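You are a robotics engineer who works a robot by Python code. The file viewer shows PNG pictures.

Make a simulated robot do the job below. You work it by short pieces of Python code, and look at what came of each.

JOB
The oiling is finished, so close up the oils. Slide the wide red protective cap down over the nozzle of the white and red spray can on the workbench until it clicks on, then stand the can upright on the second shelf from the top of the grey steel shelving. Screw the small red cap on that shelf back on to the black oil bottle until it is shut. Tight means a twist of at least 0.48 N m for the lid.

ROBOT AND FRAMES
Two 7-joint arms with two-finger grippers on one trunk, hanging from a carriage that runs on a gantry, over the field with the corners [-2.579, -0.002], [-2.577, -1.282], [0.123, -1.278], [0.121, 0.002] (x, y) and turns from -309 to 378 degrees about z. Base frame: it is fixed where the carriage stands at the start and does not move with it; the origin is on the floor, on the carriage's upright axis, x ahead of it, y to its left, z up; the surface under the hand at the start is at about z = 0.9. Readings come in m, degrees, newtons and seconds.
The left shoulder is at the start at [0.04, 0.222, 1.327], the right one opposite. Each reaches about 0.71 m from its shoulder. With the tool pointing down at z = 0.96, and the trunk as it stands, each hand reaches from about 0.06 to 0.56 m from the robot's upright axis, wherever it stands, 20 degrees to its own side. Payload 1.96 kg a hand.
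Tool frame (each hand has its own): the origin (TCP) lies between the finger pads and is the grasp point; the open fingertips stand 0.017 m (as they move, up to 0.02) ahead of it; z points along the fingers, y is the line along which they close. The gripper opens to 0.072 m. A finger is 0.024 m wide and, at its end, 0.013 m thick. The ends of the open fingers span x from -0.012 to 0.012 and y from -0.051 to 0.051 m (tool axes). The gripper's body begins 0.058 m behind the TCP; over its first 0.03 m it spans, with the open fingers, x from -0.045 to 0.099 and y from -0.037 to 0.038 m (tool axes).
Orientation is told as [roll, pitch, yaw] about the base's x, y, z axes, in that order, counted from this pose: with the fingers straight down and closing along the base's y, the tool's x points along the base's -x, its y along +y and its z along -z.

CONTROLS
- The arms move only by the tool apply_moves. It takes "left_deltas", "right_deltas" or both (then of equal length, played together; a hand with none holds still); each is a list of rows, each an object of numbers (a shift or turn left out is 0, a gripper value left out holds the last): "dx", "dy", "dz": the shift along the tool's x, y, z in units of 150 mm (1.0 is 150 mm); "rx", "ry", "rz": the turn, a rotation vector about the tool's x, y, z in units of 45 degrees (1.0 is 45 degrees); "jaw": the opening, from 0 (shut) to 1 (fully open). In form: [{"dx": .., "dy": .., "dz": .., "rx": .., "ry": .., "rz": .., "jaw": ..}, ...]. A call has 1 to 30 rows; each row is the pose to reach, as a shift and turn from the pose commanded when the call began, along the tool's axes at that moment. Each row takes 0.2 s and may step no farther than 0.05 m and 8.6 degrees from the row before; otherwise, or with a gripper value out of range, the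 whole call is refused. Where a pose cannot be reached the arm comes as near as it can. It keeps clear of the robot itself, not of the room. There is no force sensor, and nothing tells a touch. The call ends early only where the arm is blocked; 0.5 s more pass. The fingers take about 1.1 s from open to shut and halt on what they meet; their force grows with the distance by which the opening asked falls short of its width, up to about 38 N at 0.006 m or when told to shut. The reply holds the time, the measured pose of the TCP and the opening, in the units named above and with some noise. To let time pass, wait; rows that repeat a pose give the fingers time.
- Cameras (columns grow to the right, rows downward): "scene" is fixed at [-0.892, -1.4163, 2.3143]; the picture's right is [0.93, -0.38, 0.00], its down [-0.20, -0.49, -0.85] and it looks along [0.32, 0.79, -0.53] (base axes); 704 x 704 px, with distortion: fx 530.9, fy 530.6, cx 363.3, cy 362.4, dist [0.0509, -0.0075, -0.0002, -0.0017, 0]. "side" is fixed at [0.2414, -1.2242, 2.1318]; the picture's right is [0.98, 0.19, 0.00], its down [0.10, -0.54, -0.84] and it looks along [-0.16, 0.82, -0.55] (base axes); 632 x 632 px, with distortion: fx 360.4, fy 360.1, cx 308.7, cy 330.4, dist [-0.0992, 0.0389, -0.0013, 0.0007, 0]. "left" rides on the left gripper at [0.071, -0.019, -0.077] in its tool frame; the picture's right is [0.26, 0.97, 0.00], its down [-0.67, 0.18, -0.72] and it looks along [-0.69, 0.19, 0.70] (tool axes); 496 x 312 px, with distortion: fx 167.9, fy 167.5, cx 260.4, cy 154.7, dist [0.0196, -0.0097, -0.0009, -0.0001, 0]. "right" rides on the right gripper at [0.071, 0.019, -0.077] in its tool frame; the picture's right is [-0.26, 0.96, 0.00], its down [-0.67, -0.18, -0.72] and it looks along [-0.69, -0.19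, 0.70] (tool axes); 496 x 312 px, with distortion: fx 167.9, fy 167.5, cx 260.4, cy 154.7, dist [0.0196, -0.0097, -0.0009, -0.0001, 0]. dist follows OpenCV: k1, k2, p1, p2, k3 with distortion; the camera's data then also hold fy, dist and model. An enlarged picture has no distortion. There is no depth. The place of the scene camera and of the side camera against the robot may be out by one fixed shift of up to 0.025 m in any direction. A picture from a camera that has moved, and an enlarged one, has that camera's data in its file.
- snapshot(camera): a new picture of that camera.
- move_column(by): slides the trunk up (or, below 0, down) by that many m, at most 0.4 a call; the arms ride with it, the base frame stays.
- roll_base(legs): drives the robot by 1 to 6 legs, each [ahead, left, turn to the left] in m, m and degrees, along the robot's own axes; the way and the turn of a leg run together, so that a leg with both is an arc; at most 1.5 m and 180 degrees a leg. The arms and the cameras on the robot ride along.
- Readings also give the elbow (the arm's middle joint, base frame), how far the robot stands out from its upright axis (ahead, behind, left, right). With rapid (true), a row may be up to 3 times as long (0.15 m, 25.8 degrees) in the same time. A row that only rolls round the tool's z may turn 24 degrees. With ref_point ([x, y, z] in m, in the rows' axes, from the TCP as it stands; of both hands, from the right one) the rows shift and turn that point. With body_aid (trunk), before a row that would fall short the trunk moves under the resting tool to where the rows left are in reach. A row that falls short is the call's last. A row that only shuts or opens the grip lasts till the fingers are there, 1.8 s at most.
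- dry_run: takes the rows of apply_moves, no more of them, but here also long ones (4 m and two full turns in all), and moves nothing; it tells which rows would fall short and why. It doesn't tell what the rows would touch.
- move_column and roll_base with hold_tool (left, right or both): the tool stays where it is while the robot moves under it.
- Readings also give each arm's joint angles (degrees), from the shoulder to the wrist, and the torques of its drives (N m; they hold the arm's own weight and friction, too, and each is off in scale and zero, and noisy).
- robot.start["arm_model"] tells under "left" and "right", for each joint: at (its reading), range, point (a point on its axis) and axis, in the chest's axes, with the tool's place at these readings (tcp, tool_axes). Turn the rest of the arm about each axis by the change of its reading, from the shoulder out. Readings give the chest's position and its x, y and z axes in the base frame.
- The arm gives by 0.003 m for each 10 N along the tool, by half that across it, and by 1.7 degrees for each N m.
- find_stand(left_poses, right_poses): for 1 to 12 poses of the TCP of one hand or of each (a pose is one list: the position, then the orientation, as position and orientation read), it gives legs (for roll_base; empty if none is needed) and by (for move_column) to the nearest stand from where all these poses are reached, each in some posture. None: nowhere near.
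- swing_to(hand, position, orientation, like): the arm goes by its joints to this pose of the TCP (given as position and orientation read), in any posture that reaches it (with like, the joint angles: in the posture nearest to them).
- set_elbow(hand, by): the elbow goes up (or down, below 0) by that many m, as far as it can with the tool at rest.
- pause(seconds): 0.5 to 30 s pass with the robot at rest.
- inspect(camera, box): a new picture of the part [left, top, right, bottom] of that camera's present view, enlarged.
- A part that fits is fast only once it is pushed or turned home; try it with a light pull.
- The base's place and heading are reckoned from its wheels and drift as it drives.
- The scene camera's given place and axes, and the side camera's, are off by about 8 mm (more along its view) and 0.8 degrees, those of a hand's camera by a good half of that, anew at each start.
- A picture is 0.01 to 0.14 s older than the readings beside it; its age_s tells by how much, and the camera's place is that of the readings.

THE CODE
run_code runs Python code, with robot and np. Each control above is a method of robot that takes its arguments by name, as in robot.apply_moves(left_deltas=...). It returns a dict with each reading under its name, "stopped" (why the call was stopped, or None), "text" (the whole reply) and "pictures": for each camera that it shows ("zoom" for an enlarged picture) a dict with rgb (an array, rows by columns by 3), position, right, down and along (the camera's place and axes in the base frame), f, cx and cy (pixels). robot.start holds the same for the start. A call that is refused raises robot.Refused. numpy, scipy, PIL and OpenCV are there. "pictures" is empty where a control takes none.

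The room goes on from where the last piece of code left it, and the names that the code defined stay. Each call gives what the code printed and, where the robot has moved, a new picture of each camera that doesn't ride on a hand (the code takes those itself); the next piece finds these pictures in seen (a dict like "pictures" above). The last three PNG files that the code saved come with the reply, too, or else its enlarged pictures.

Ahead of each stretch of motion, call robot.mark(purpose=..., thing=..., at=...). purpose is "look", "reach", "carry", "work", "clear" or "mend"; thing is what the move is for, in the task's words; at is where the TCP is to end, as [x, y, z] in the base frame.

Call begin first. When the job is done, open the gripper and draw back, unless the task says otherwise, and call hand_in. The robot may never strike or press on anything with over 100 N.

Request:
begin()

```text
The code runs in /workdir/runs/start0.
time: 0.0
left_position: [0.4073, 0.0703, 1.4611]
left_orientation: [0.0, 0.0, 0.0]
left_finger_gap: 0.0721
left_joint angles: [156.7, -11.5, 19.5, 52.1, 10.8, -102.4, 11.9]
left_joint torques: [9.42, 3.55, -0.24, -4.79, -0.02, -0.03, 0.05]
left_elbow: [0.1643, 0.1597, 1.55]
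right_position: [0.3916, -0.3263, 1.4839]
right_orientation: [0.1, 0.1, 0.1]
right_finger_gap: 0.0719
right_joint angles: [162.8, 8.8, -13.5, 57.3, -16.8, -104.5, 0.9]
right_joint torques: [8.75, -2.61, 0.55, -4.65, 0.0, -0.02, 0.06]
right_elbow: [0.1417, -0.2703, 1.5638]
trunk travel left (down, up): [-0.65, 0.19]
robot x, y, heading: [0.0007, -0.0028, -0.3]
stands out: [0.454, 0.094, 0.283, 0.376]
chest position: [-0.0009, -0.0004, 1.3269]
chest axes: [[1.0, 0.0, 0.0], [0.0, 1.0, 0.0], [0.0, 0.0, 1.0]]
at 0 s; pictures: scene, side
```

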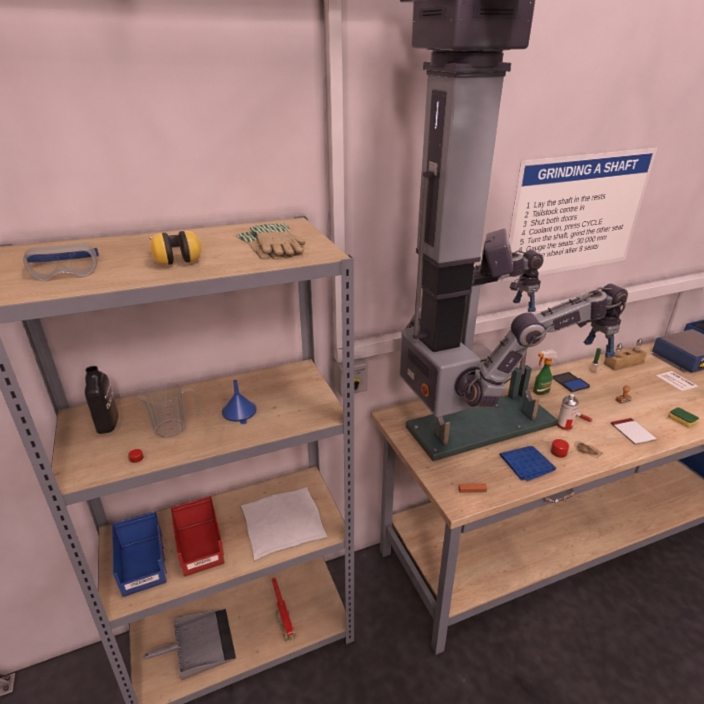

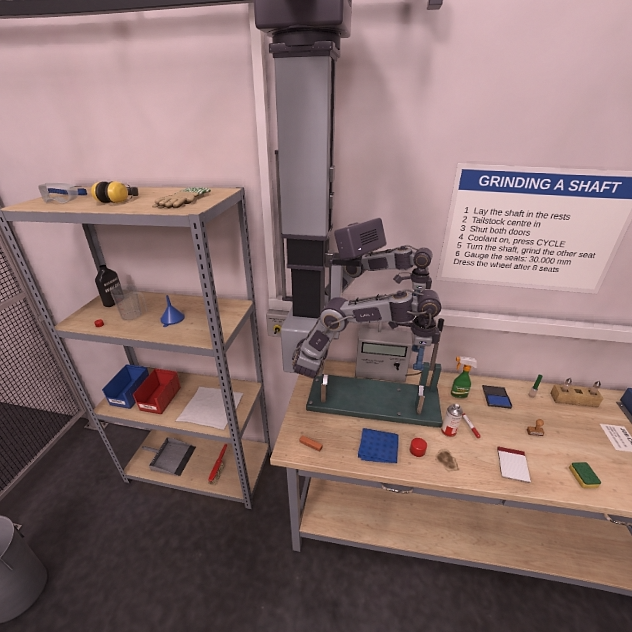

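```python
import json
print(robot.start.keys())
for k,v in robot.start.items():
    if k not in('pictures','text'): print(k, v)
for c,p in robot.start['pictures'].items():
    print(c,{k:v for k,v in p.items() if k!='rgb'})
r1=robot.inspect(camera='scene',box=[520,370,620,470])
r2=robot.inspect(camera='side',box=[395,385,485,475])
r3=robot.inspect(camera='scene',box=[70,350,200,480])
print(r1['text'])
print({k:v for k,v in r1['pictures']['zoom'].items() if k!='rgb'}, r1['pictures']['zoom']['rgb'].shape)
```

```text
dict_keys(['stopped', 'text', 'time', 'left_position', 'left_orientation', 'left_finger_gap', 'left_joint angles', 'left_joint torques', 'left_elbow', 'right_position', 'right_orientation', 'right_finger_gap', 'right_joint angles', 'right_joint torques', 'right_elbow', 'trunk travel left (down, up)', 'robot x, y, heading', 'stands out', 'chest position', 'chest axes', 'pictures', 'arm_model'])
stopped None
time 0.0
left_position [0.4073, 0.0703, 1.4611]
left_orientation [0.0, 0.0, 0.0]
left_finger_gap 0.0721
left_joint angles [156.7, -11.5, 19.5, 52.1, 10.8, -102.4, 11.9]
left_joint torques [9.42, 3.55, -0.24, -4.79, -0.02, -0.03, 0.05]
left_elbow [0.1643, 0.1597, 1.55]
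right_position [0.3916, -0.3263, 1.4839]
right_orientation [0.1, 0.1, 0.1]
right_finger_gap 0.0719
right_joint angles [162.8, 8.8, -13.5, 57.3, -16.8, -104.5, 0.9]
right_joint torques [8.75, -2.61, 0.55, -4.65, 0.0, -0.02, 0.06]
right_elbow [0.1417, -0.2703, 1.5638]
trunk travel left (down, up) [-0.65, 0.19]
robot x, y, heading [0.0007, -0.0028, -0.3]
stands out [0.454, 0.094, 0.283, 0.376]
chest position [-0.0009, -0.0004, 1.3269]
chest axes [[1.0, 0.0, 0.0], [0.0, 1.0, 0.0], [0.0, 0.0, 1.0]]
arm_model {'left': {'at': [156.7, -11.48, 19.53, 52.11, 10.77, -102.38, 11.9], 'range': [[-66.0, 170.0], [-23.0, 147.0], [-147.0, 147.0], [2.0, 144.0], [-84.0, 84.0], [-115.0, 115.0], [-172.0, 172.0]], 'point': [[0.04, 0.1579, 0.0], [0.04, 0.2227, 0.0], [0.0703, 0.2071, 0.0704], [0.1643, 0.1617, 0.2225], [0.3422, 0.0853, 0.2926], [0.4085, 0.0713, 0.3074], [0.4085, 0.0713, 0.2524]], 'axis': [[0.0, -1.0, 0.0], [-0.9185, 0.0, 0.3955], [-0.3876, 0.199, -0.9001], [0.3812, 0.9236, 0.04], [-0.2095, 0.0441, 0.9768], [-0.2063, -0.9785, 0.0], [0.0002, -0.0001, 1.0]], 'slides': [False, False, False, False, False, False, False], 'tcp': [0.4085, 0.0713, 0.1344], 'tool_axes': [[-1.0, 0.0001, 0.0002], [0.0001, 1.0, 0.0001], [-0.0002, 0.0001, -1.0]]}, 'right': {'at': [162.77, 8.83, -13.45, 57.27, -16.82, -104.48, 0.85], 'range': [[-66.0, 170.0], [-23.0, 147.0], [-147.0, 147.0], [2.0, 144.0], [-84.0, 84.0], [-115.0, 115.0], [-172.0, 172.0]], 'point': [[0.04, -0.1579, 0.0], [0.04, -0.2227, 0.0], [0.0629, -0.2347, 0.0738], [0.1418, -0.269, 0.237], [0.3247, -0.3256, 0.3127], [0.3919, -0.3246, 0.3301], [0.3919, -0.3245, 0.2751]], 'axis': [[0.0, -1.0, 0.0], [0.9551, 0.0, -0.2963], [0.2928, -0.1534, 0.9438], [0.2664, 0.961, 0.0736], [0.2502, 0.0048, -0.9682], [0.0144, -0.9999, -0.0012], [0.0003, 0.0012,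 -1.0]], 'slides': [False, False, False, False, False, False, False], 'tcp': [0.392, -0.3244, 0.1571], 'tool_axes': [[-1.0, 0.0005, -0.0003], [0.0005, 1.0, 0.0012], [0.0003, 0.0012, -1.0]]}}
scene {'position': array([-0.892 , -1.4163,  2.3143]), 'right': array([ 0.9258, -0.3781,  0.    ]), 'down': array([-0.1986, -0.4863, -0.8509]), 'along': array([ 0.3218,  0.7878, -0.5253]), 'f': 530.9, 'cx': 363.3, 'cy': 362.4, 'fy': 530.6, 'dist': array([ 0.0509, -0.0075, -0.0002, -0.0017,  0.    ]), 'model': 'radial', 'age_s': 0.07}
right {'position': array([ 0.3217, -0.3061,  1.5603]), 'right': array([0.2617, 0.9651, 0.0013]), 'down': array([ 0.6735, -0.1836,  0.716 ]), 'along': array([ 0.6913, -0.1865, -0.698 ]), 'f': 167.9, 'cx': 260.4, 'cy': 154.7, 'fy': 167.5, 'dist': array([ 0.0196, -0.0097, -0.0009, -0.0001,  0.    ]), 'model': 'radial', 'age_s': 0.04}
left {'position': array([0.3376, 0.0495, 1.5388]), 'right': array([-2.600e-01,  9.656e-01,  6.000e-04]), 'down': array([0.6742, 0.1811, 0.716 ]), 'along': array([ 0.6913,  0.1865, -0.6981]), 'f': 167.9, 'cx': 260.4, 'cy': 154.7, 'fy': 167.5, 'dist': array([ 0.0196, -0.0097, -0.0009, -0.0001,  0.    ]), 'model': 'radial', 'age_s': 0.049}
side {'position': array([ 0.2414, -1.2242,  2.1318]), 'right': array([0.9816, 0.1907, 0.    ]), 'down': array([ 0.1042, -0.5365, -0.8374]), 'along': array([-0.1597,  0.8221, -0.5465]), 'f': 360.4, 'cx': 308.7, 'cy': 330.4, 'fy': 360.1, 'dist': array([-0.0992,  0.0389, -0.0013,  0.0007,  0.    ]), 'model': 'radial', 'age_s': 0.043}
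7.07 times; it has an f, cx and cy of its own
{'position': array([-0.892 , -1.4163,  2.3143]), 'right': array([ 0.9258, -0.3781,  0.    ]), 'down': array([-0.1986, -0.4863, -0.8509]), 'along': array([ 0.3218,  0.7878, -0.5253]), 'f': 3751.9, 'cx': -1098.7, 'cy': -53.3, 'age_s': 0.07} (704, 704, 3)
at 0 s; pictures: 002_zoom.png, 003_zoom.png, 004_zoom.png
```

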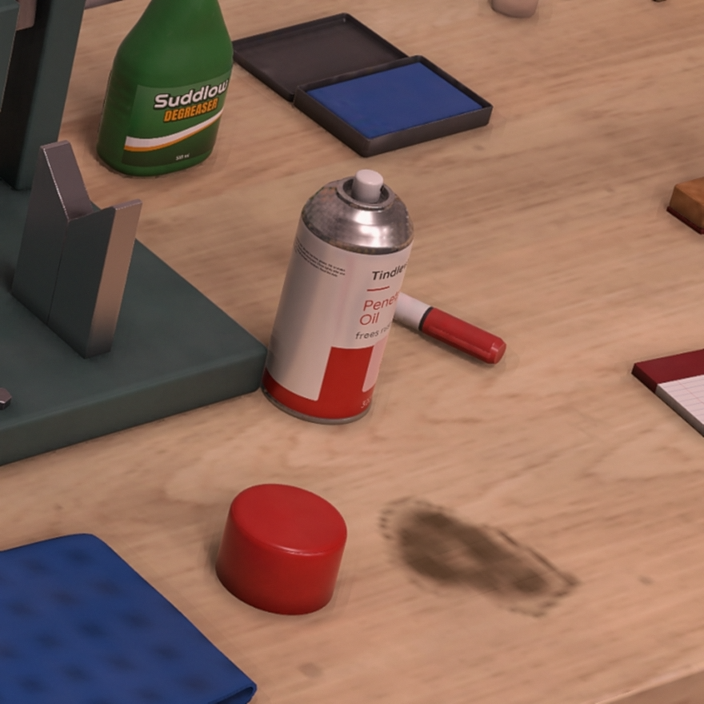

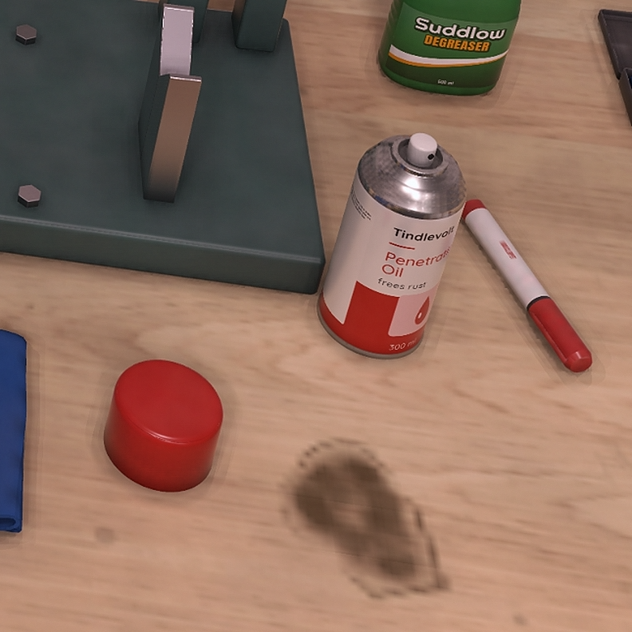

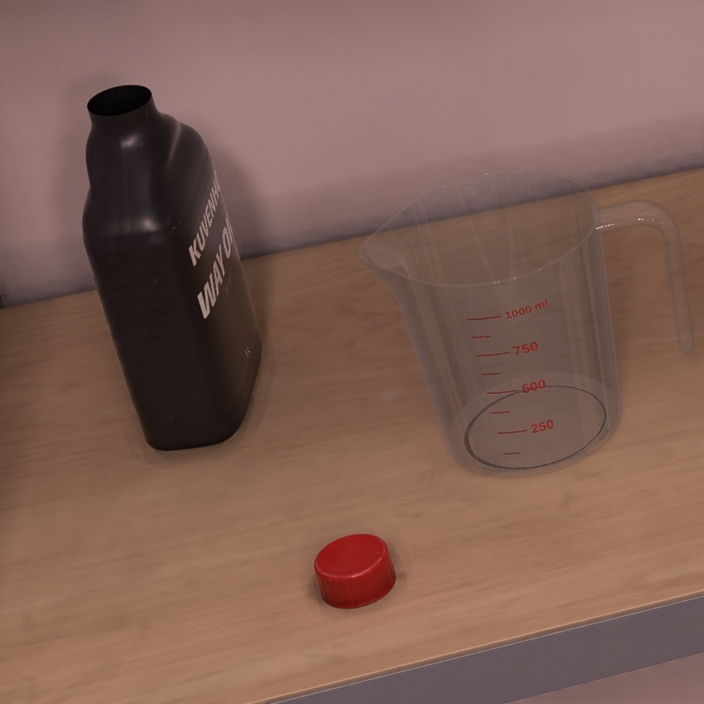

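```python
import cv2
from PIL import Image
Z={'scene_can':r1['pictures']['zoom'],'side_can':r2['pictures']['zoom'],'scene_bot':r3['pictures']['zoom']}
r4=robot.inspect(camera='side',box=[70,255,160,345]); Z['side_bot']=r4['pictures']['zoom']
L=robot.snapshot(camera='left')['pictures']['left']
R=robot.snapshot(camera='right')['pictures']['right']
Image.fromarray(Z['side_bot']['rgb']).save('a.png')
Image.fromarray(L['rgb']).resize((992,624),Image.LANCZOS).save('b.png')
Image.fromarray(R['rgb']).resize((992,624),Image.LANCZOS).save('c.png')
```

```text
at 0 s; pictures: a.png, b.png, c.png
```

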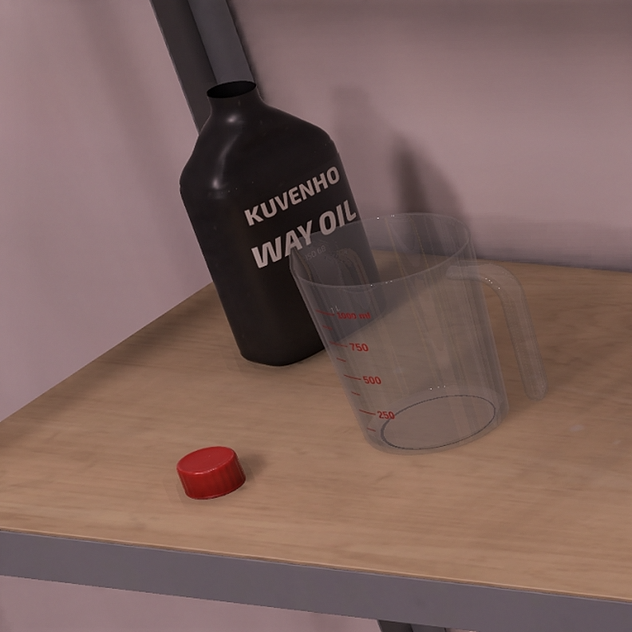

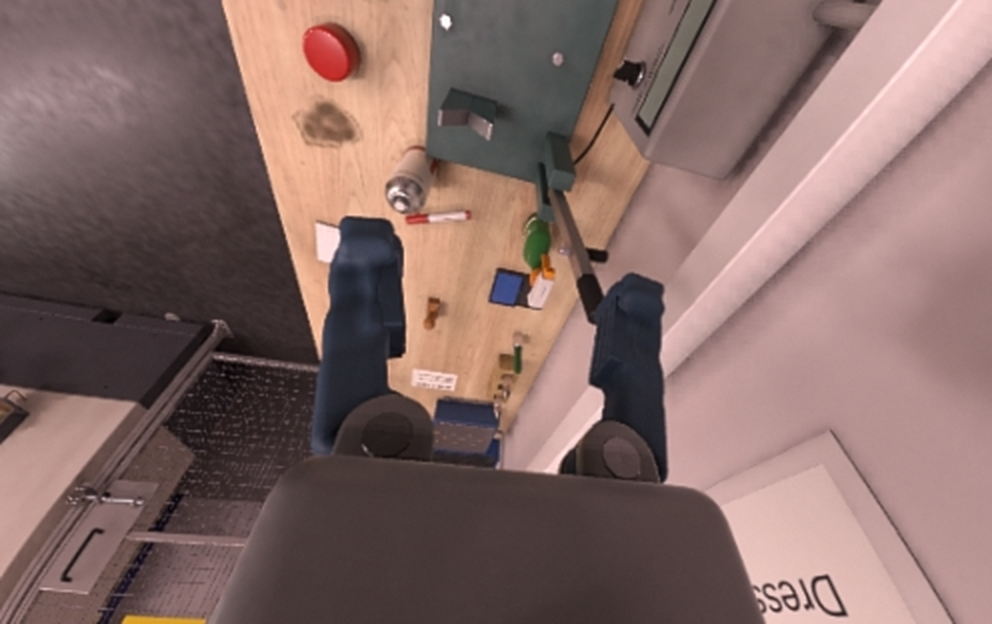

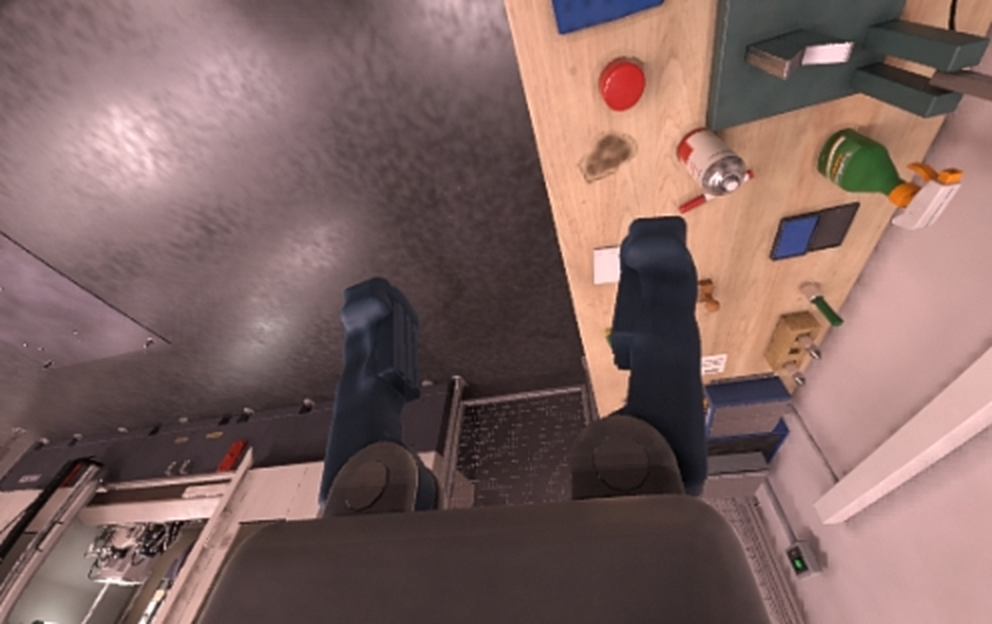

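```python
from scipy.spatial.transform import Rotation as Rot
from scipy.optimize import least_squares
def K(p): return np.array([[p['f'],0,p['cx']],[0,p.get('fy',p['f']),p['cy']],[0,0,1.]])
def RC(p): return np.array([p['right'],p['down'],p['along']],float)
def ray(p,u,v):
    d=p.get('dist',np.zeros(5))
    x=cv2.undistortPoints(np.array([[[u,v]]],float),K(p),np.array(d,float))[0,0]
    r=RC(p).T@np.array([x[0],x[1],1.]); return np.array(p['position'],float), r/np.linalg.norm(r)
def proj(p,X):
    X=np.atleast_2d(np.array(X,float)); c=(X-p['position'])@RC(p).T
    d=p.get('dist',np.zeros(5))
    return cv2.projectPoints(c,np.zeros(3),np.zeros(3),K(p),np.array(d,float))[0][:,0,:]
def tri(obs):
    A=np.zeros((3,3));b=np.zeros(3);rs=[]
    for p,u,v in obs:
        o,r=ray(p,u,v);M=np.eye(3)-np.outer(r,r);A+=M;b+=M@o;rs.append((o,M))
    X=np.linalg.solve(A,b); return X,[float(np.linalg.norm(M@(X-o))) for o,M in rs]
def onz(p,u,v,z):
    o,r=ray(p,u,v); return o+r*(z-o[2])/r[2]
def save(p,name,s=1):
    im=Image.fromarray(p['rgb'] if isinstance(p,dict) else p)
    if s!=1: im=im.resize((int(im.width*s),int(im.height*s)),Image.LANCZOS)
    im.save(name)
Z['L0']=robot.inspect(camera='left',box=[140,5,250,115])['pictures']['zoom']
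Z['R0']=robot.inspect(camera='right',box=[285,15,385,115])['pictures']['zoom']
print(Z['L0']['rgb'].shape)
save(Z['L0'],'a.png',2);save(Z['R0'],'b.png',2)
```

```text
(312, 496, 3)
at 0 s; pictures: a.png, b.png
```

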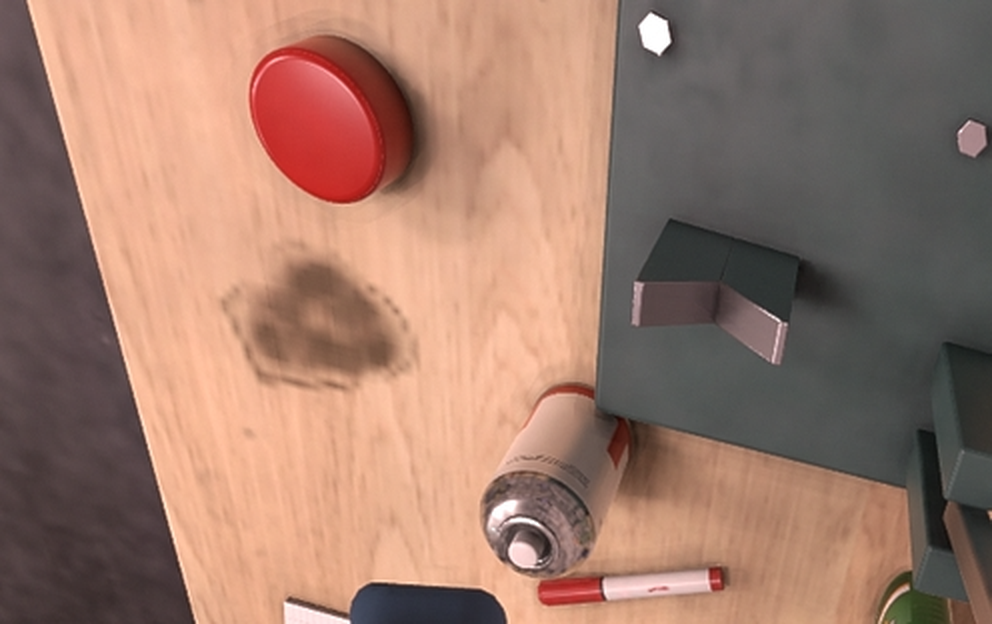

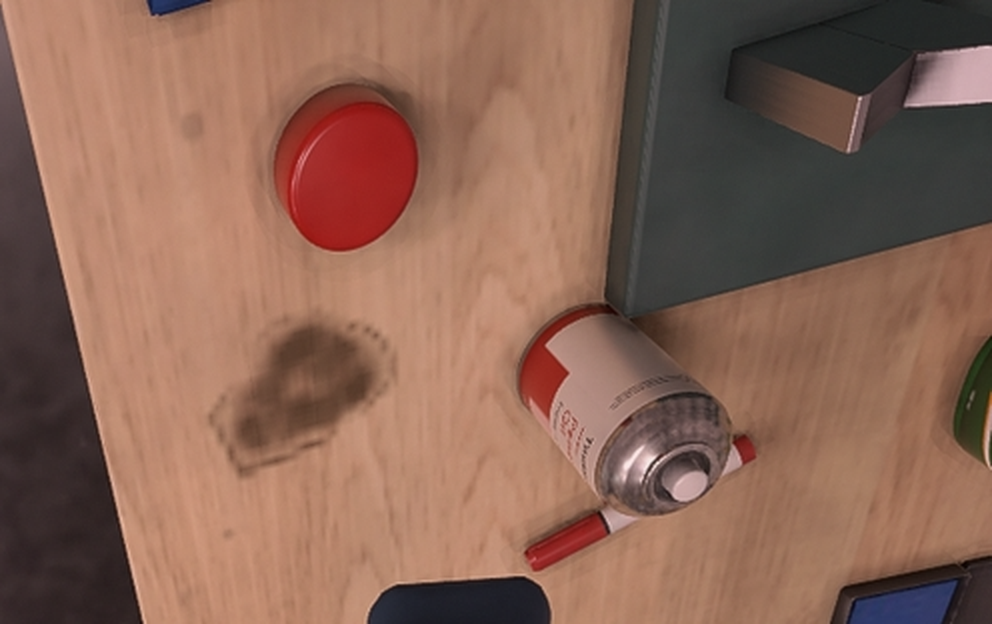

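```python
S=robot.start['pictures']
print('nozzle hand',tri([(Z['L0'],524/2,551/2),(Z['R0'],687/2,485/2)]))
print('nozzle fixed',tri([(Z['scene_can'],369,178),(Z['side_can'],423,142)]))
print('cap top hand',tri([(Z['L0'],318/2,124/2),(Z['R0'],353/2,175/2)]))
print('cap top fixed',tri([(Z['scene_can'],288,519),(Z['side_can'],168,401)]))
print('plate corner top hand',tri([(Z['L0'],597/2,407/2),(Z['R0'],630/2,315/2)]))
print('plate corner top fixed',tri([(Z['scene_can'],266,350),(Z['side_can'],323,263)]))
print('dot hand',tri([(Z['L0'],249/2,434/2),(Z['R0'],228/2,534/2)]))
print('dot fixed',tri([(Z['scene_can'],646,580),(Z['side_can'],520,621)]))
print('marker end hand',tri([(Z['L0'],540/2,593/2),(Z['R0'],530/2,561/2)]))
print('marker end fixed',tri([(Z['scene_can'],498,351),(Z['side_can'],579,362)]))
print('bottle mouth',tri([(Z['scene_bot'],119,100),(Z['side_bot'],231,89)]))
print('small cap top',tri([(Z['scene_bot'],351,555),(Z['side_bot'],207,460)]))
print('jug bottom',tri([(Z['scene_bot'],536,427),(Z['side_bot'],439,422)]))
print('jug spout',tri([(Z['scene_bot'],360,250),(Z['side_bot'],290,260)]))
print('jug handle end',tri([(Z['scene_bot'],686,352),(Z['side_bot'],537,398)]))
a=robot.inspect(camera='scene',box=[0,200,380,580])['pictures']['zoom']; Z['scene_sh']=a
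b=robot.inspect(camera='side',box=[0,165,280,445])['pictures']['zoom']; Z['side_sh']=b
save(a,'a.png',1.5);save(b,'b.png',1.5)
```

```text
nozzle hand (array([ 0.63237942, -0.05993672,  1.06914465]), [0.0007890357373652524, 0.0007890357373654503])
nozzle fixed (array([0.67427847, 0.01425967, 0.97709884]), [0.013031921117612958, 0.013031921117613258])
cap top hand (array([ 0.49273392, -0.18718756,  0.95436877]), [0.0012251531020365828, 0.00122515310203648])
cap top fixed (array([ 0.52082627, -0.1296252 ,  0.85988273]), [0.009457164662812656, 0.00945716466281279])
plate corner top hand (array([ 0.59710164, -0.04640541,  0.95181958]), [0.0002579239720567279, 0.0002579239720565626])
plate corner top fixed (array([0.63973676, 0.02918305, 0.83984172]), [0.011409486009769586, 0.01140948600976972])
dot hand (array([ 0.69008258, -0.26923806,  0.91246095]), [0.0005228731013096205, 0.0005228731013094842])
dot fixed (array([ 0.73946293, -0.20744065,  0.80040846]), [0.007550121602656404, 0.007550121602656387])
marker end hand (array([ 0.7503024 , -0.08093984,  0.92959739]), [0.000702146568622969, 0.0007021465686228748])
marker end fixed (array([0.81332988, 0.00264798, 0.80679412]), [0.01119160562886771, 0.011191605628867674])
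bottle mouth (array([-1.14238512,  0.24254586,  1.41191111]), [0.00850478819811003, 0.008504788198109896])
small cap top (array([-1.06455797,  0.0197636 ,  1.21586703]), [0.00794126078319892, 0.007941260783199275])
jug bottom (array([-0.95726275,  0.13470138,  1.19237411]), [0.009206505287477868, 0.00920650528747775])
jug spout (array([-1.02793322,  0.12532341,  1.34084273]), [0.0006082986180483953, 0.0006082986180480662])
jug handle end (array([-0.86198138,  0.1320858 ,  1.22546851]), [0.009770410748929018, 0.009770410748928994])
at 0 s; pictures: a.png, b.png
```

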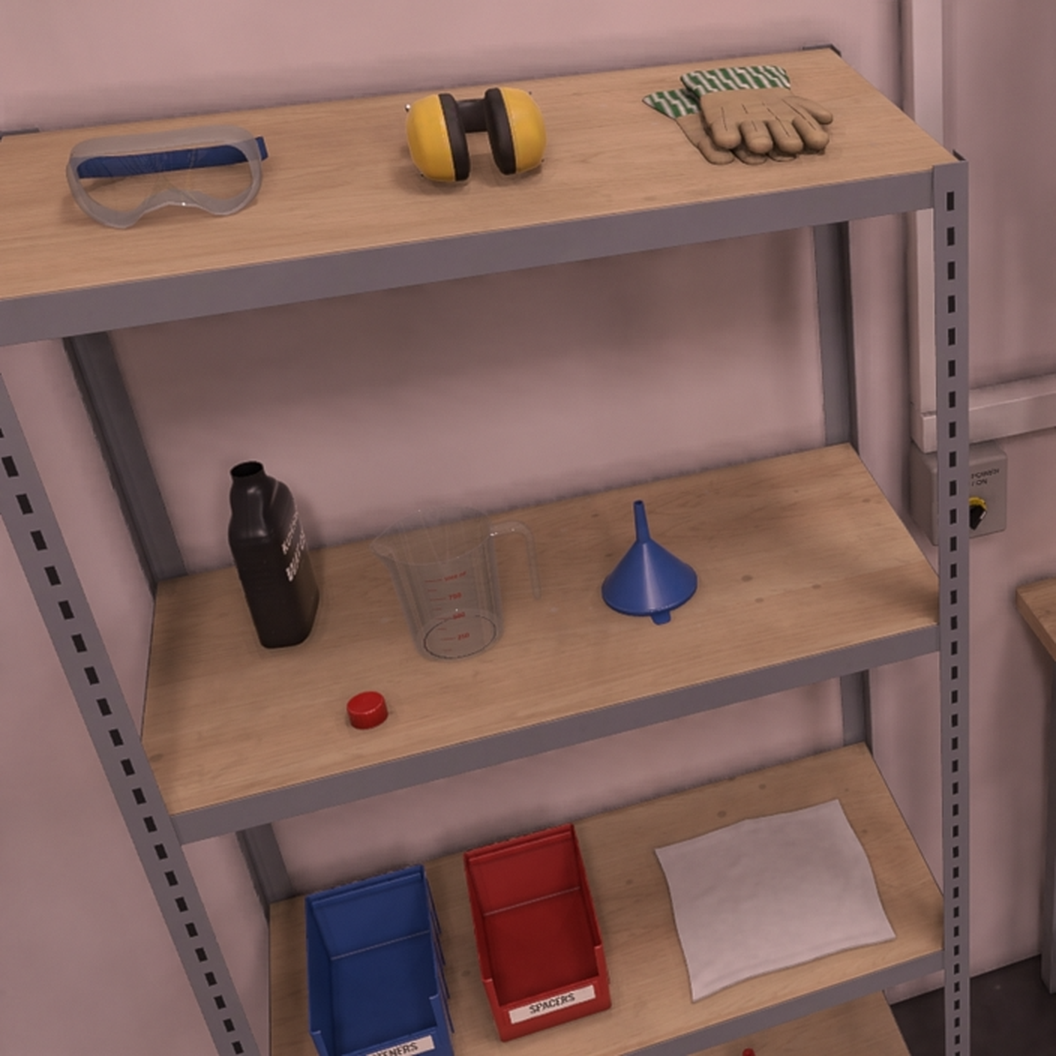

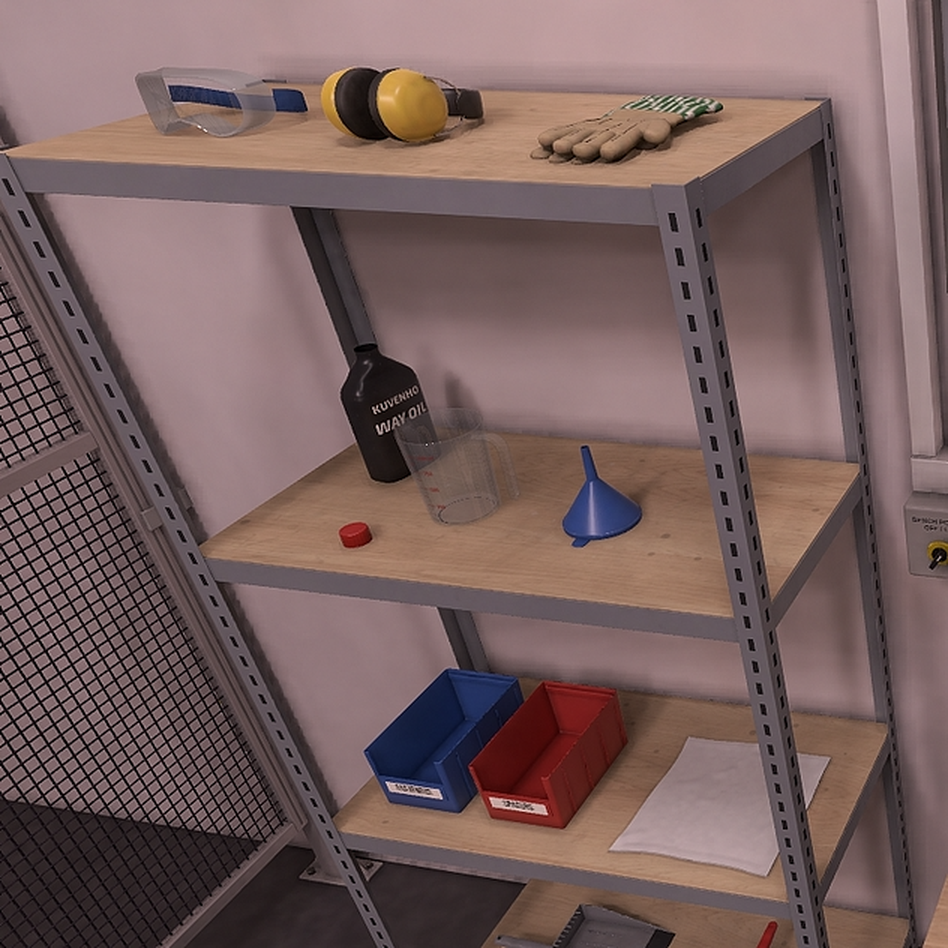

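```python
Z['scene_h']=robot.inspect(camera='scene',box=[500,240,640,380])['pictures']['zoom']
Z['side_h']=robot.inspect(camera='side',box=[360,270,480,390])['pictures']['zoom']
from PIL import ImageDraw
def draw(p,pts,name,s=1.5,lines=None):
    im=Image.fromarray(p['rgb']); im=im.resize((int(im.width*s),int(im.height*s)),Image.LANCZOS)
    d=ImageDraw.Draw(im)
    if len(pts):
      for i,(u,v) in enumerate((proj(p,pts)+0.5)*s-0.5):
        d.ellipse([u-2,v-2,u+2,v+2],outline=(0,255,0)); d.text((u+4,v),str(i),fill=(255,255,0))
    for l in lines or []:
        uv=(proj(p,l)+0.5)*s-0.5; d.line([tuple(x) for x in uv],fill=(0,255,255),width=1)
    im.save(name)
lp=np.array(robot.start['left_position']);rp=np.array(robot.start['right_position'])
pts=[lp+[0,s*0.0435,-0.017] for s in(-1,1)]+[rp+[0,s*0.0435,-0.017] for s in(-1,1)]
draw(Z['scene_h'],pts,'a.png');draw(Z['side_h'],pts,'b.png')
```

```text
at 0 s; pictures: a.png, b.png
```

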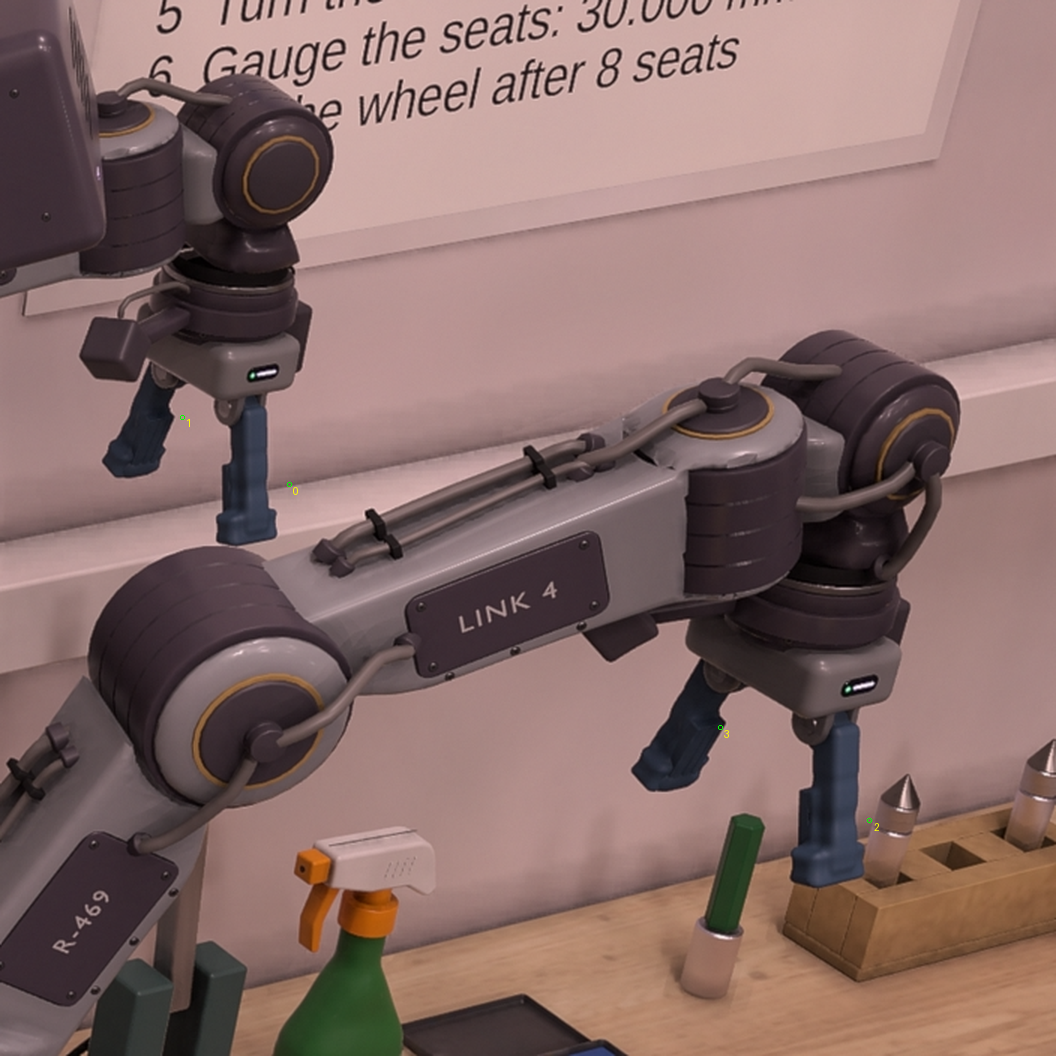

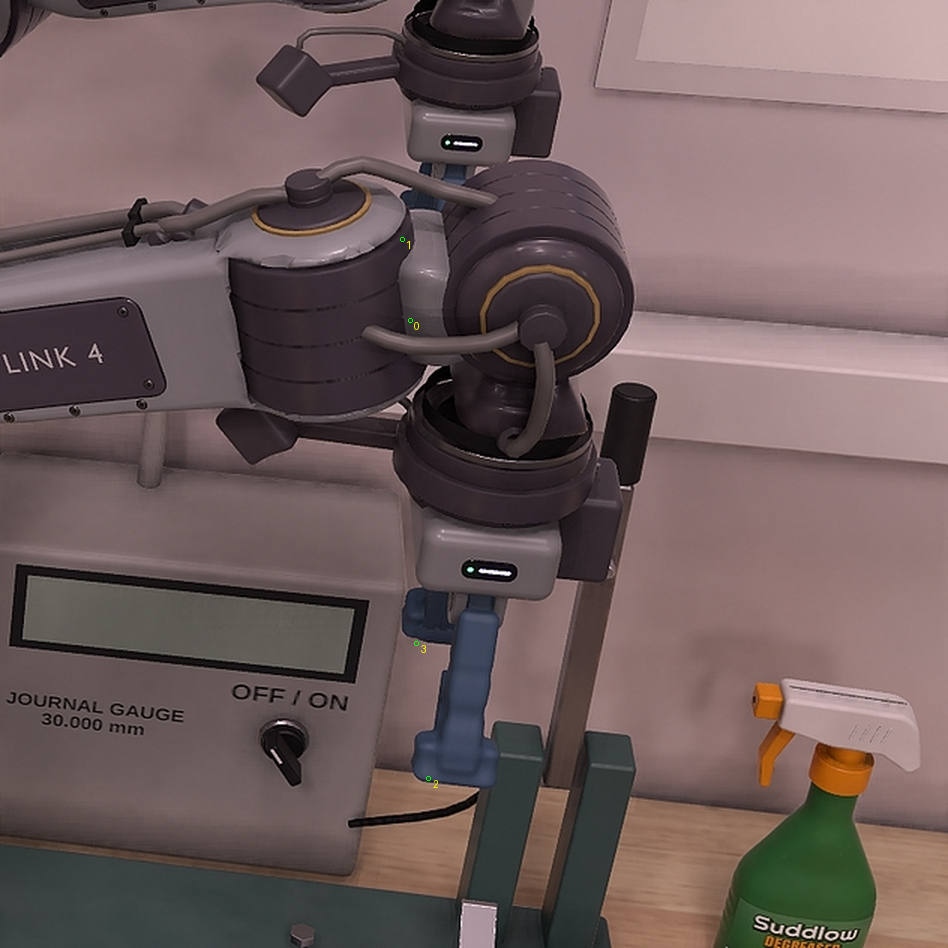

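```python
def px(u,v,s): return ((u+0.5)/s-0.5,(v+0.5)/s-0.5)
P={}
def ob(name,key,u,v,s=1,sig=1.0): P.setdefault(name,[]).append((key,)+px(u,v,s)+(sig,))
for n,a,b,c,d in [('nozzle',(524,551),(687,485),(369,178),(423,142)),('captop',(318,124),(353,175),(288,519),(168,401)),
   ('plate',(597,407),(630,315),(266,350),(323,263)),('dot',(249,434),(228,534),(646,580),(520,621)),('marker',(540,593),(530,561),(498,351),(579,362))]:
    sg=2.5 if n in('marker','plate') else 1.5
    ob(n,'L0',*a,2,sg/1.5);ob(n,'R0',*b,2,sg/1.5);ob(n,'scene_can',*c,1,sg);ob(n,'side_can',*d,1,sg)
ob('dot2','R0',192,124,2);ob('dot2','scene_can',312,670,1,2);ob('dot2','side_can',105,535,1,2)
ob('bolt','L0',655,33,2);ob('bolt','side_can',29,193,1,2)
ob('vtip','L0',633,326,2);ob('vtip','R0',850,153,2,1.5);ob('vtip','scene_can',142,201,1,2);ob('vtip','side_can',200,77,1,2)
for n,a,b in [('mouth',(119,100),(231,89)),('scap',(351,555),(207,460)),('jugb',(536,427),(439,422))]:
    ob(n,'scene_bot',*a,1,1.5);ob(n,'side_bot',*b,1,1.5)
for n,a,b in [('sd1',(747,578),(666,536)),('sd2',(760,600),(653,553)),('funnel',(639,502),(585,447)),('c1',(655,850),(689,738)),('c2',(838,800),(830,757)),('c3',(894,938),(768,877)),('c4',(693,1000),(609,850)),
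   ('shBR',(848,444),(860,463)),('shFL',(172,815),(204,557)),('topBR',(834,45),(830,98)),('topFR',(968,162),(686,186))]:
    sg=2 if n in('shBR','shFL','topBR','topFR') else 0.8
    if n=='shFL': sg=6
    ob(n,'scene_sh',*px(*a,1),1.5,sg);ob(n,'side_sh',*b,1.5,sg)
ob('ledL','scene_h',252,376,1.5);ob('ledL','side_h',447,143,1.5);ob('ledR','scene_h',846,690,1.5);ob('ledR','side_h',470,570,1.5)
ob('fL0','scene_h',246,536,1.5,3);ob('fL1','scene_h',130,468,1.5,3);ob('fR0','scene_h',827,877,1.5,3);ob('fR1','scene_h',665,780,1.5,3);ob('fR0','side_h',454,776,1.5,3);ob('fR1','side_h',431,633,1.5,4)
known={'fL0':pts[0],'fL1':pts[1],'fR0':pts[2],'fR1':pts[3]}
camof=lambda k:'scene' if k.startswith('scene') else 'side' if k.startswith('side') else 'left' if k[0]=='L' else 'right'
cams=['scene','side','left','right']
def corr(p,c):
    # c: 3 shift + 3 rotvec, both in the camera's own axes
    Rm=RC(p); q=dict(p); q['position']=np.array(p['position'])+Rm.T@c[:3]
    R2=Rot.from_rotvec(c[3:]).as_matrix()@Rm; q['right'],q['down'],q['along']=R2; return q
names=list(P)
X0=np.array([known[n] if n in known else tri([(Z[k],u,v) for k,u,v,s in P[n]])[0] for n in names])
def res(x,verbose=False):
    C=dict(zip(cams,x[:24].reshape(4,6)));sh=x[24:27];X=dict(zip(names,x[27:].reshape(-1,3)));r=[]
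    ZZ={k:corr(Z[k],C[camof(k)]) for k in Z}
    for n in names:
        for k,u,v,s in P[n]:
            e=(proj(ZZ[k],X[n])[0]-[u,v]);r+=list(e/s)
            if verbose: print(n,k,e.round(1))
        if n in known:r+=list((X[n]-known[n])/0.002)
    r+=list((X['ledL']-X['ledR']-(lp-rp))/0.0015)
    for c in cams:
        if c in('scene','side'):
            r+=list((C[c][:3]-RC(S[c])@sh)/np.array([.005,.005,.01]))+list(C[c][3:]/np.radians(0.55))
        else: r+=list(C[c][:3]/0.003)+list(C[c][3:]/np.radians(0.3))
    r+=list(sh/0.012)
    r+=[(X['dot'][2]-X['dot2'][2])/.0005,(X['sd1'][2]-X['sd2'][2])/.0005,(X['sd1'][2]-X['shBR'][2])/.001,(X['sd1'][2]+0.003-X['jugb'][2])/.003,(X['dot'][2]-0.9)/0.02]
    r+=[(X['c1'][2]-X[c][2])/.003 for c in('c2','c3','c4')]+[(X['topBR'][2]-X['topFR'][2])/0.002]+list((X['topBR']-X['shBR'])[:2]/0.004)
    return np.array(r)
sol=least_squares(res,np.r_[np.zeros(27),X0.ravel()],loss='soft_l1',x_scale=0.01)
np.set_printoptions(precision=4,suppress=True,linewidth=150)
res(sol.x,True)
CC=dict(zip(cams,sol.x[:24].reshape(4,6)));XX=dict(zip(names,sol.x[27:].reshape(-1,3)))
for c in cams: print(c,CC[c][:3],np.degrees(CC[c][3:]))
print(sol.x[24:27])
for n in names: print(n,XX[n])
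```

```text
nozzle L0 [-0.3  0.6]
nozzle R0 [ 0.4 -0.8]
nozzle scene_can [ 0.4 -0.3]
nozzle side_can [-0.1  0.9]
captop L0 [-0.2  0.4]
captop R0 [0.2 0.6]
captop scene_can [-0.2  0.4]
captop side_can [-1.4 -0.2]
plate L0 [0.9 0.1]
plate R0 [-2.1  0.2]
plate scene_can [-0.1 -0.1]
plate side_can [-0.4 -1.2]
dot L0 [-0.1 -0.4]
dot R0 [-0.  -0.6]
dot scene_can [0.4 0.4]
dot side_can [ 0.8 -1. ]
marker L0 [0.5 0.4]
marker R0 [-0.9 -0.4]
marker scene_can [ 0.2 -0. ]
marker side_can [-0.2 -0.5]
dot2 R0 [0.1 0.3]
dot2 scene_can [-0.4  0. ]
dot2 side_can [-0.5  0.4]
bolt L0 [ 0. -0.]
bolt side_can [ 0. -0.]
vtip L0 [ 0.4 -1.1]
vtip R0 [-0.1  0. ]
vtip scene_can [ 0.7 -2.4]
vtip side_can [1.2 1.3]
mouth scene_bot [-0. -0.]
mouth side_bot [-0.  0.]
scap scene_bot [0.  0.2]
scap side_bot [ 0.  -0.3]
jugb scene_bot [ 0.2 -0.4]
jugb side_bot [-0.4 -0.1]
sd1 scene_sh [-0.1  0.2]
sd1 side_sh [ 0.2 -0. ]
sd2 scene_sh [-0.1 -0.3]
sd2 side_sh [0.  0.5]
funnel scene_sh [0.  0.1]
funnel side_sh [ 0.  -0.1]
c1 scene_sh [0.  0.3]
c1 side_sh [ 0.1 -0.3]
c2 scene_sh [-0.4 -0.1]
c2 side_sh [0.3 0.6]
c3 scene_sh [ 0.4 -0.1]
c3 side_sh [-0.4 -0.3]
c4 scene_sh [-0.  0.]
c4 side_sh [ 0. -0.]
shBR scene_sh [-0.1 -0.3]
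shBR side_sh [2.2 1.2]
shFL scene_sh [0. 0.]
shFL side_sh [ 0. -0.]
topBR scene_sh [-0.6  0. ]
topBR side_sh [-0.7  0.4]
topFR scene_sh [ 0.1 -0.3]
topFR side_sh [-0.1  0.1]
ledL scene_h [-0.1 -0.1]
ledL side_h [-0.1 -0. ]
ledR scene_h [0.1 0.1]
ledR side_h [0.1 0.1]
fL0 scene_h [-2.9  0.6]
fL1 scene_h [0.8 0.7]
fR0 scene_h [-2.6  0.5]
fR0 side_h [ 0.  -0.7]
fR1 scene_h [0.4 1.4]
fR1 side_h [ 2.6 -0.3]
scene [-0.0065  0.0013  0.0094] [-0.6515 -0.917   0.4097]
side [0.0036 0.0006 0.0175] [ 0.2034  0.3274 -0.0002]
left [ 0.0029 -0.0014 -0.0017] [-0.1331 -0.1907 -0.0709]
right [ 0.0001 -0.0024  0.0037] [-0.0301  0.1254  0.4116]
[-0.0006  0.0101 -0.0068]
nozzle [ 0.6348 -0.0591  1.0569]
captop [ 0.4934 -0.1891  0.9404]
plate [ 0.6022 -0.0451  0.9287]
dot [ 0.6928 -0.2719  0.8977]
marker [ 0.758  -0.0801  0.9089]
dot2 [ 0.4604 -0.2603  0.8977]
bolt [ 0.4139 -0.0297  0.9381]
vtip [ 0.5081 -0.0134  1.0447]
mouth [-1.1077  0.2076  1.4282]
scap [-1.0306 -0.0093  1.2388]
jugb [-0.9248  0.0998  1.2184]
sd1 [-0.585   0.0873  1.22  ]
sd2 [-0.5815  0.0386  1.22  ]
funnel [-0.7001  0.1106  1.3459]
c1 [-0.7258  0.24    0.6575]
c2 [-0.4435  0.2377  0.6589]
c3 [-0.4502 -0.046   0.6554]
c4 [-0.7342 -0.0452  0.6576]
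shBR [-0.3674  0.3538  1.22  ]
shFL [-1.2203 -0.0926  1.2189]
topBR [-0.3644  0.3541  1.7917]
topFR [-0.3623 -0.0876  1.7915]
ledL [0.4016 0.0331 1.53  ]
ledR [ 0.3852 -0.363   1.5532]
fL0 [0.4086 0.0261 1.4447]
fL1 [0.407  0.1142 1.4444]
fR0 [ 0.393  -0.3714  1.4671]
fR1 [ 0.3904 -0.2822  1.4673]
at 0 s; pictures: none, as the robot has not moved
```

```python
ZC={k:corr(Z[k],CC[camof(k)]) for k in Z}
def circ(c,r,z,n=72):
    t=np.linspace(0,2*np.pi,n+1); return np.c_[c[0]+r*np.cos(t),c[1]+r*np.sin(t),np.full(n+1,z)]
def redmask(rgb):
    a=rgb.astype(float); return ((a[...,0]-a[...,1])/(a[...,0]+a[...,1]+1))
def redcontour(p,seed,thr=0.42):
    m=(cv2.GaussianBlur(redmask(p['rgb']),(0,0),0.7)>thr).astype(np.uint8)
    n,lab=cv2.connectedComponents(m); l=lab[int(seed[1]),int(seed[0])]
    cs,_=cv2.findContours((lab==l).astype(np.uint8),cv2.RETR_EXTERNAL,cv2.CHAIN_APPROX_NONE)
    return max(cs,key=len)[:,0,:].astype(float)
TH=np.linspace(0,2*np.pi,36,endpoint=False);DIRS=np.c_[np.cos(TH),np.sin(TH)]
def supp(uv): return (uv@DIRS.T).max(0)
def fitcyl(views,x0,z0):
    # views: (pic, contour); params x,y,r_bottom,r_top,ztop
    def f(x):
        return np.concatenate([supp(proj(p,np.r_[circ(x,x[2],z0),circ(x,x[3],x[4]-0.002),circ(x,x[3]-0.002,x[4])]))-supp(c)-0.4 for p,c in views])
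    s=least_squares(f,x0,loss='soft_l1',x_scale=0.01); return s.x,np.std(f(s.x))
v=[(ZC['L0'],redcontour(ZC['L0'],(165,75))),(ZC['R0'],redcontour(ZC['R0'],(180,95))),(ZC['scene_can'],redcontour(ZC['scene_can'],(285,570))),(ZC['side_can'],redcontour(ZC['side_can'],(165,460)))]
print('wide cap',fitcyl(v,[0.493,-0.189,0.032,0.032,0.94],0.8977))
v=[(ZC['scene_bot'],redcontour(ZC['scene_bot'],(355,590))),(ZC['side_bot'],redcontour(ZC['side_bot'],(212,485)))]
print('small cap',fitcyl(v,[-1.03,-0.009,0.018,0.018,1.239],1.22))
c=XX['nozzle']
ls=[circ(c,0.031,0.898),circ(c,0.031,1.02),circ(c,0.006,1.057)]
draw(ZC['side_can'],[],'a.png',1.5,ls);draw(ZC['scene_can'],[],'b.png',1.5,ls);draw(ZC['R0'],[],'c.png',2,ls)
```

```text
wide cap (array([ 0.4947, -0.1894,  0.0312,  0.0316,  0.9421]), np.float64(1.9011586665549962))
small cap (array([-1.0306, -0.0109,  0.02  ,  0.0189,  1.2412]), np.float64(0.7095105657866083))
at 0 s; pictures: a.png, b.png, c.png
```

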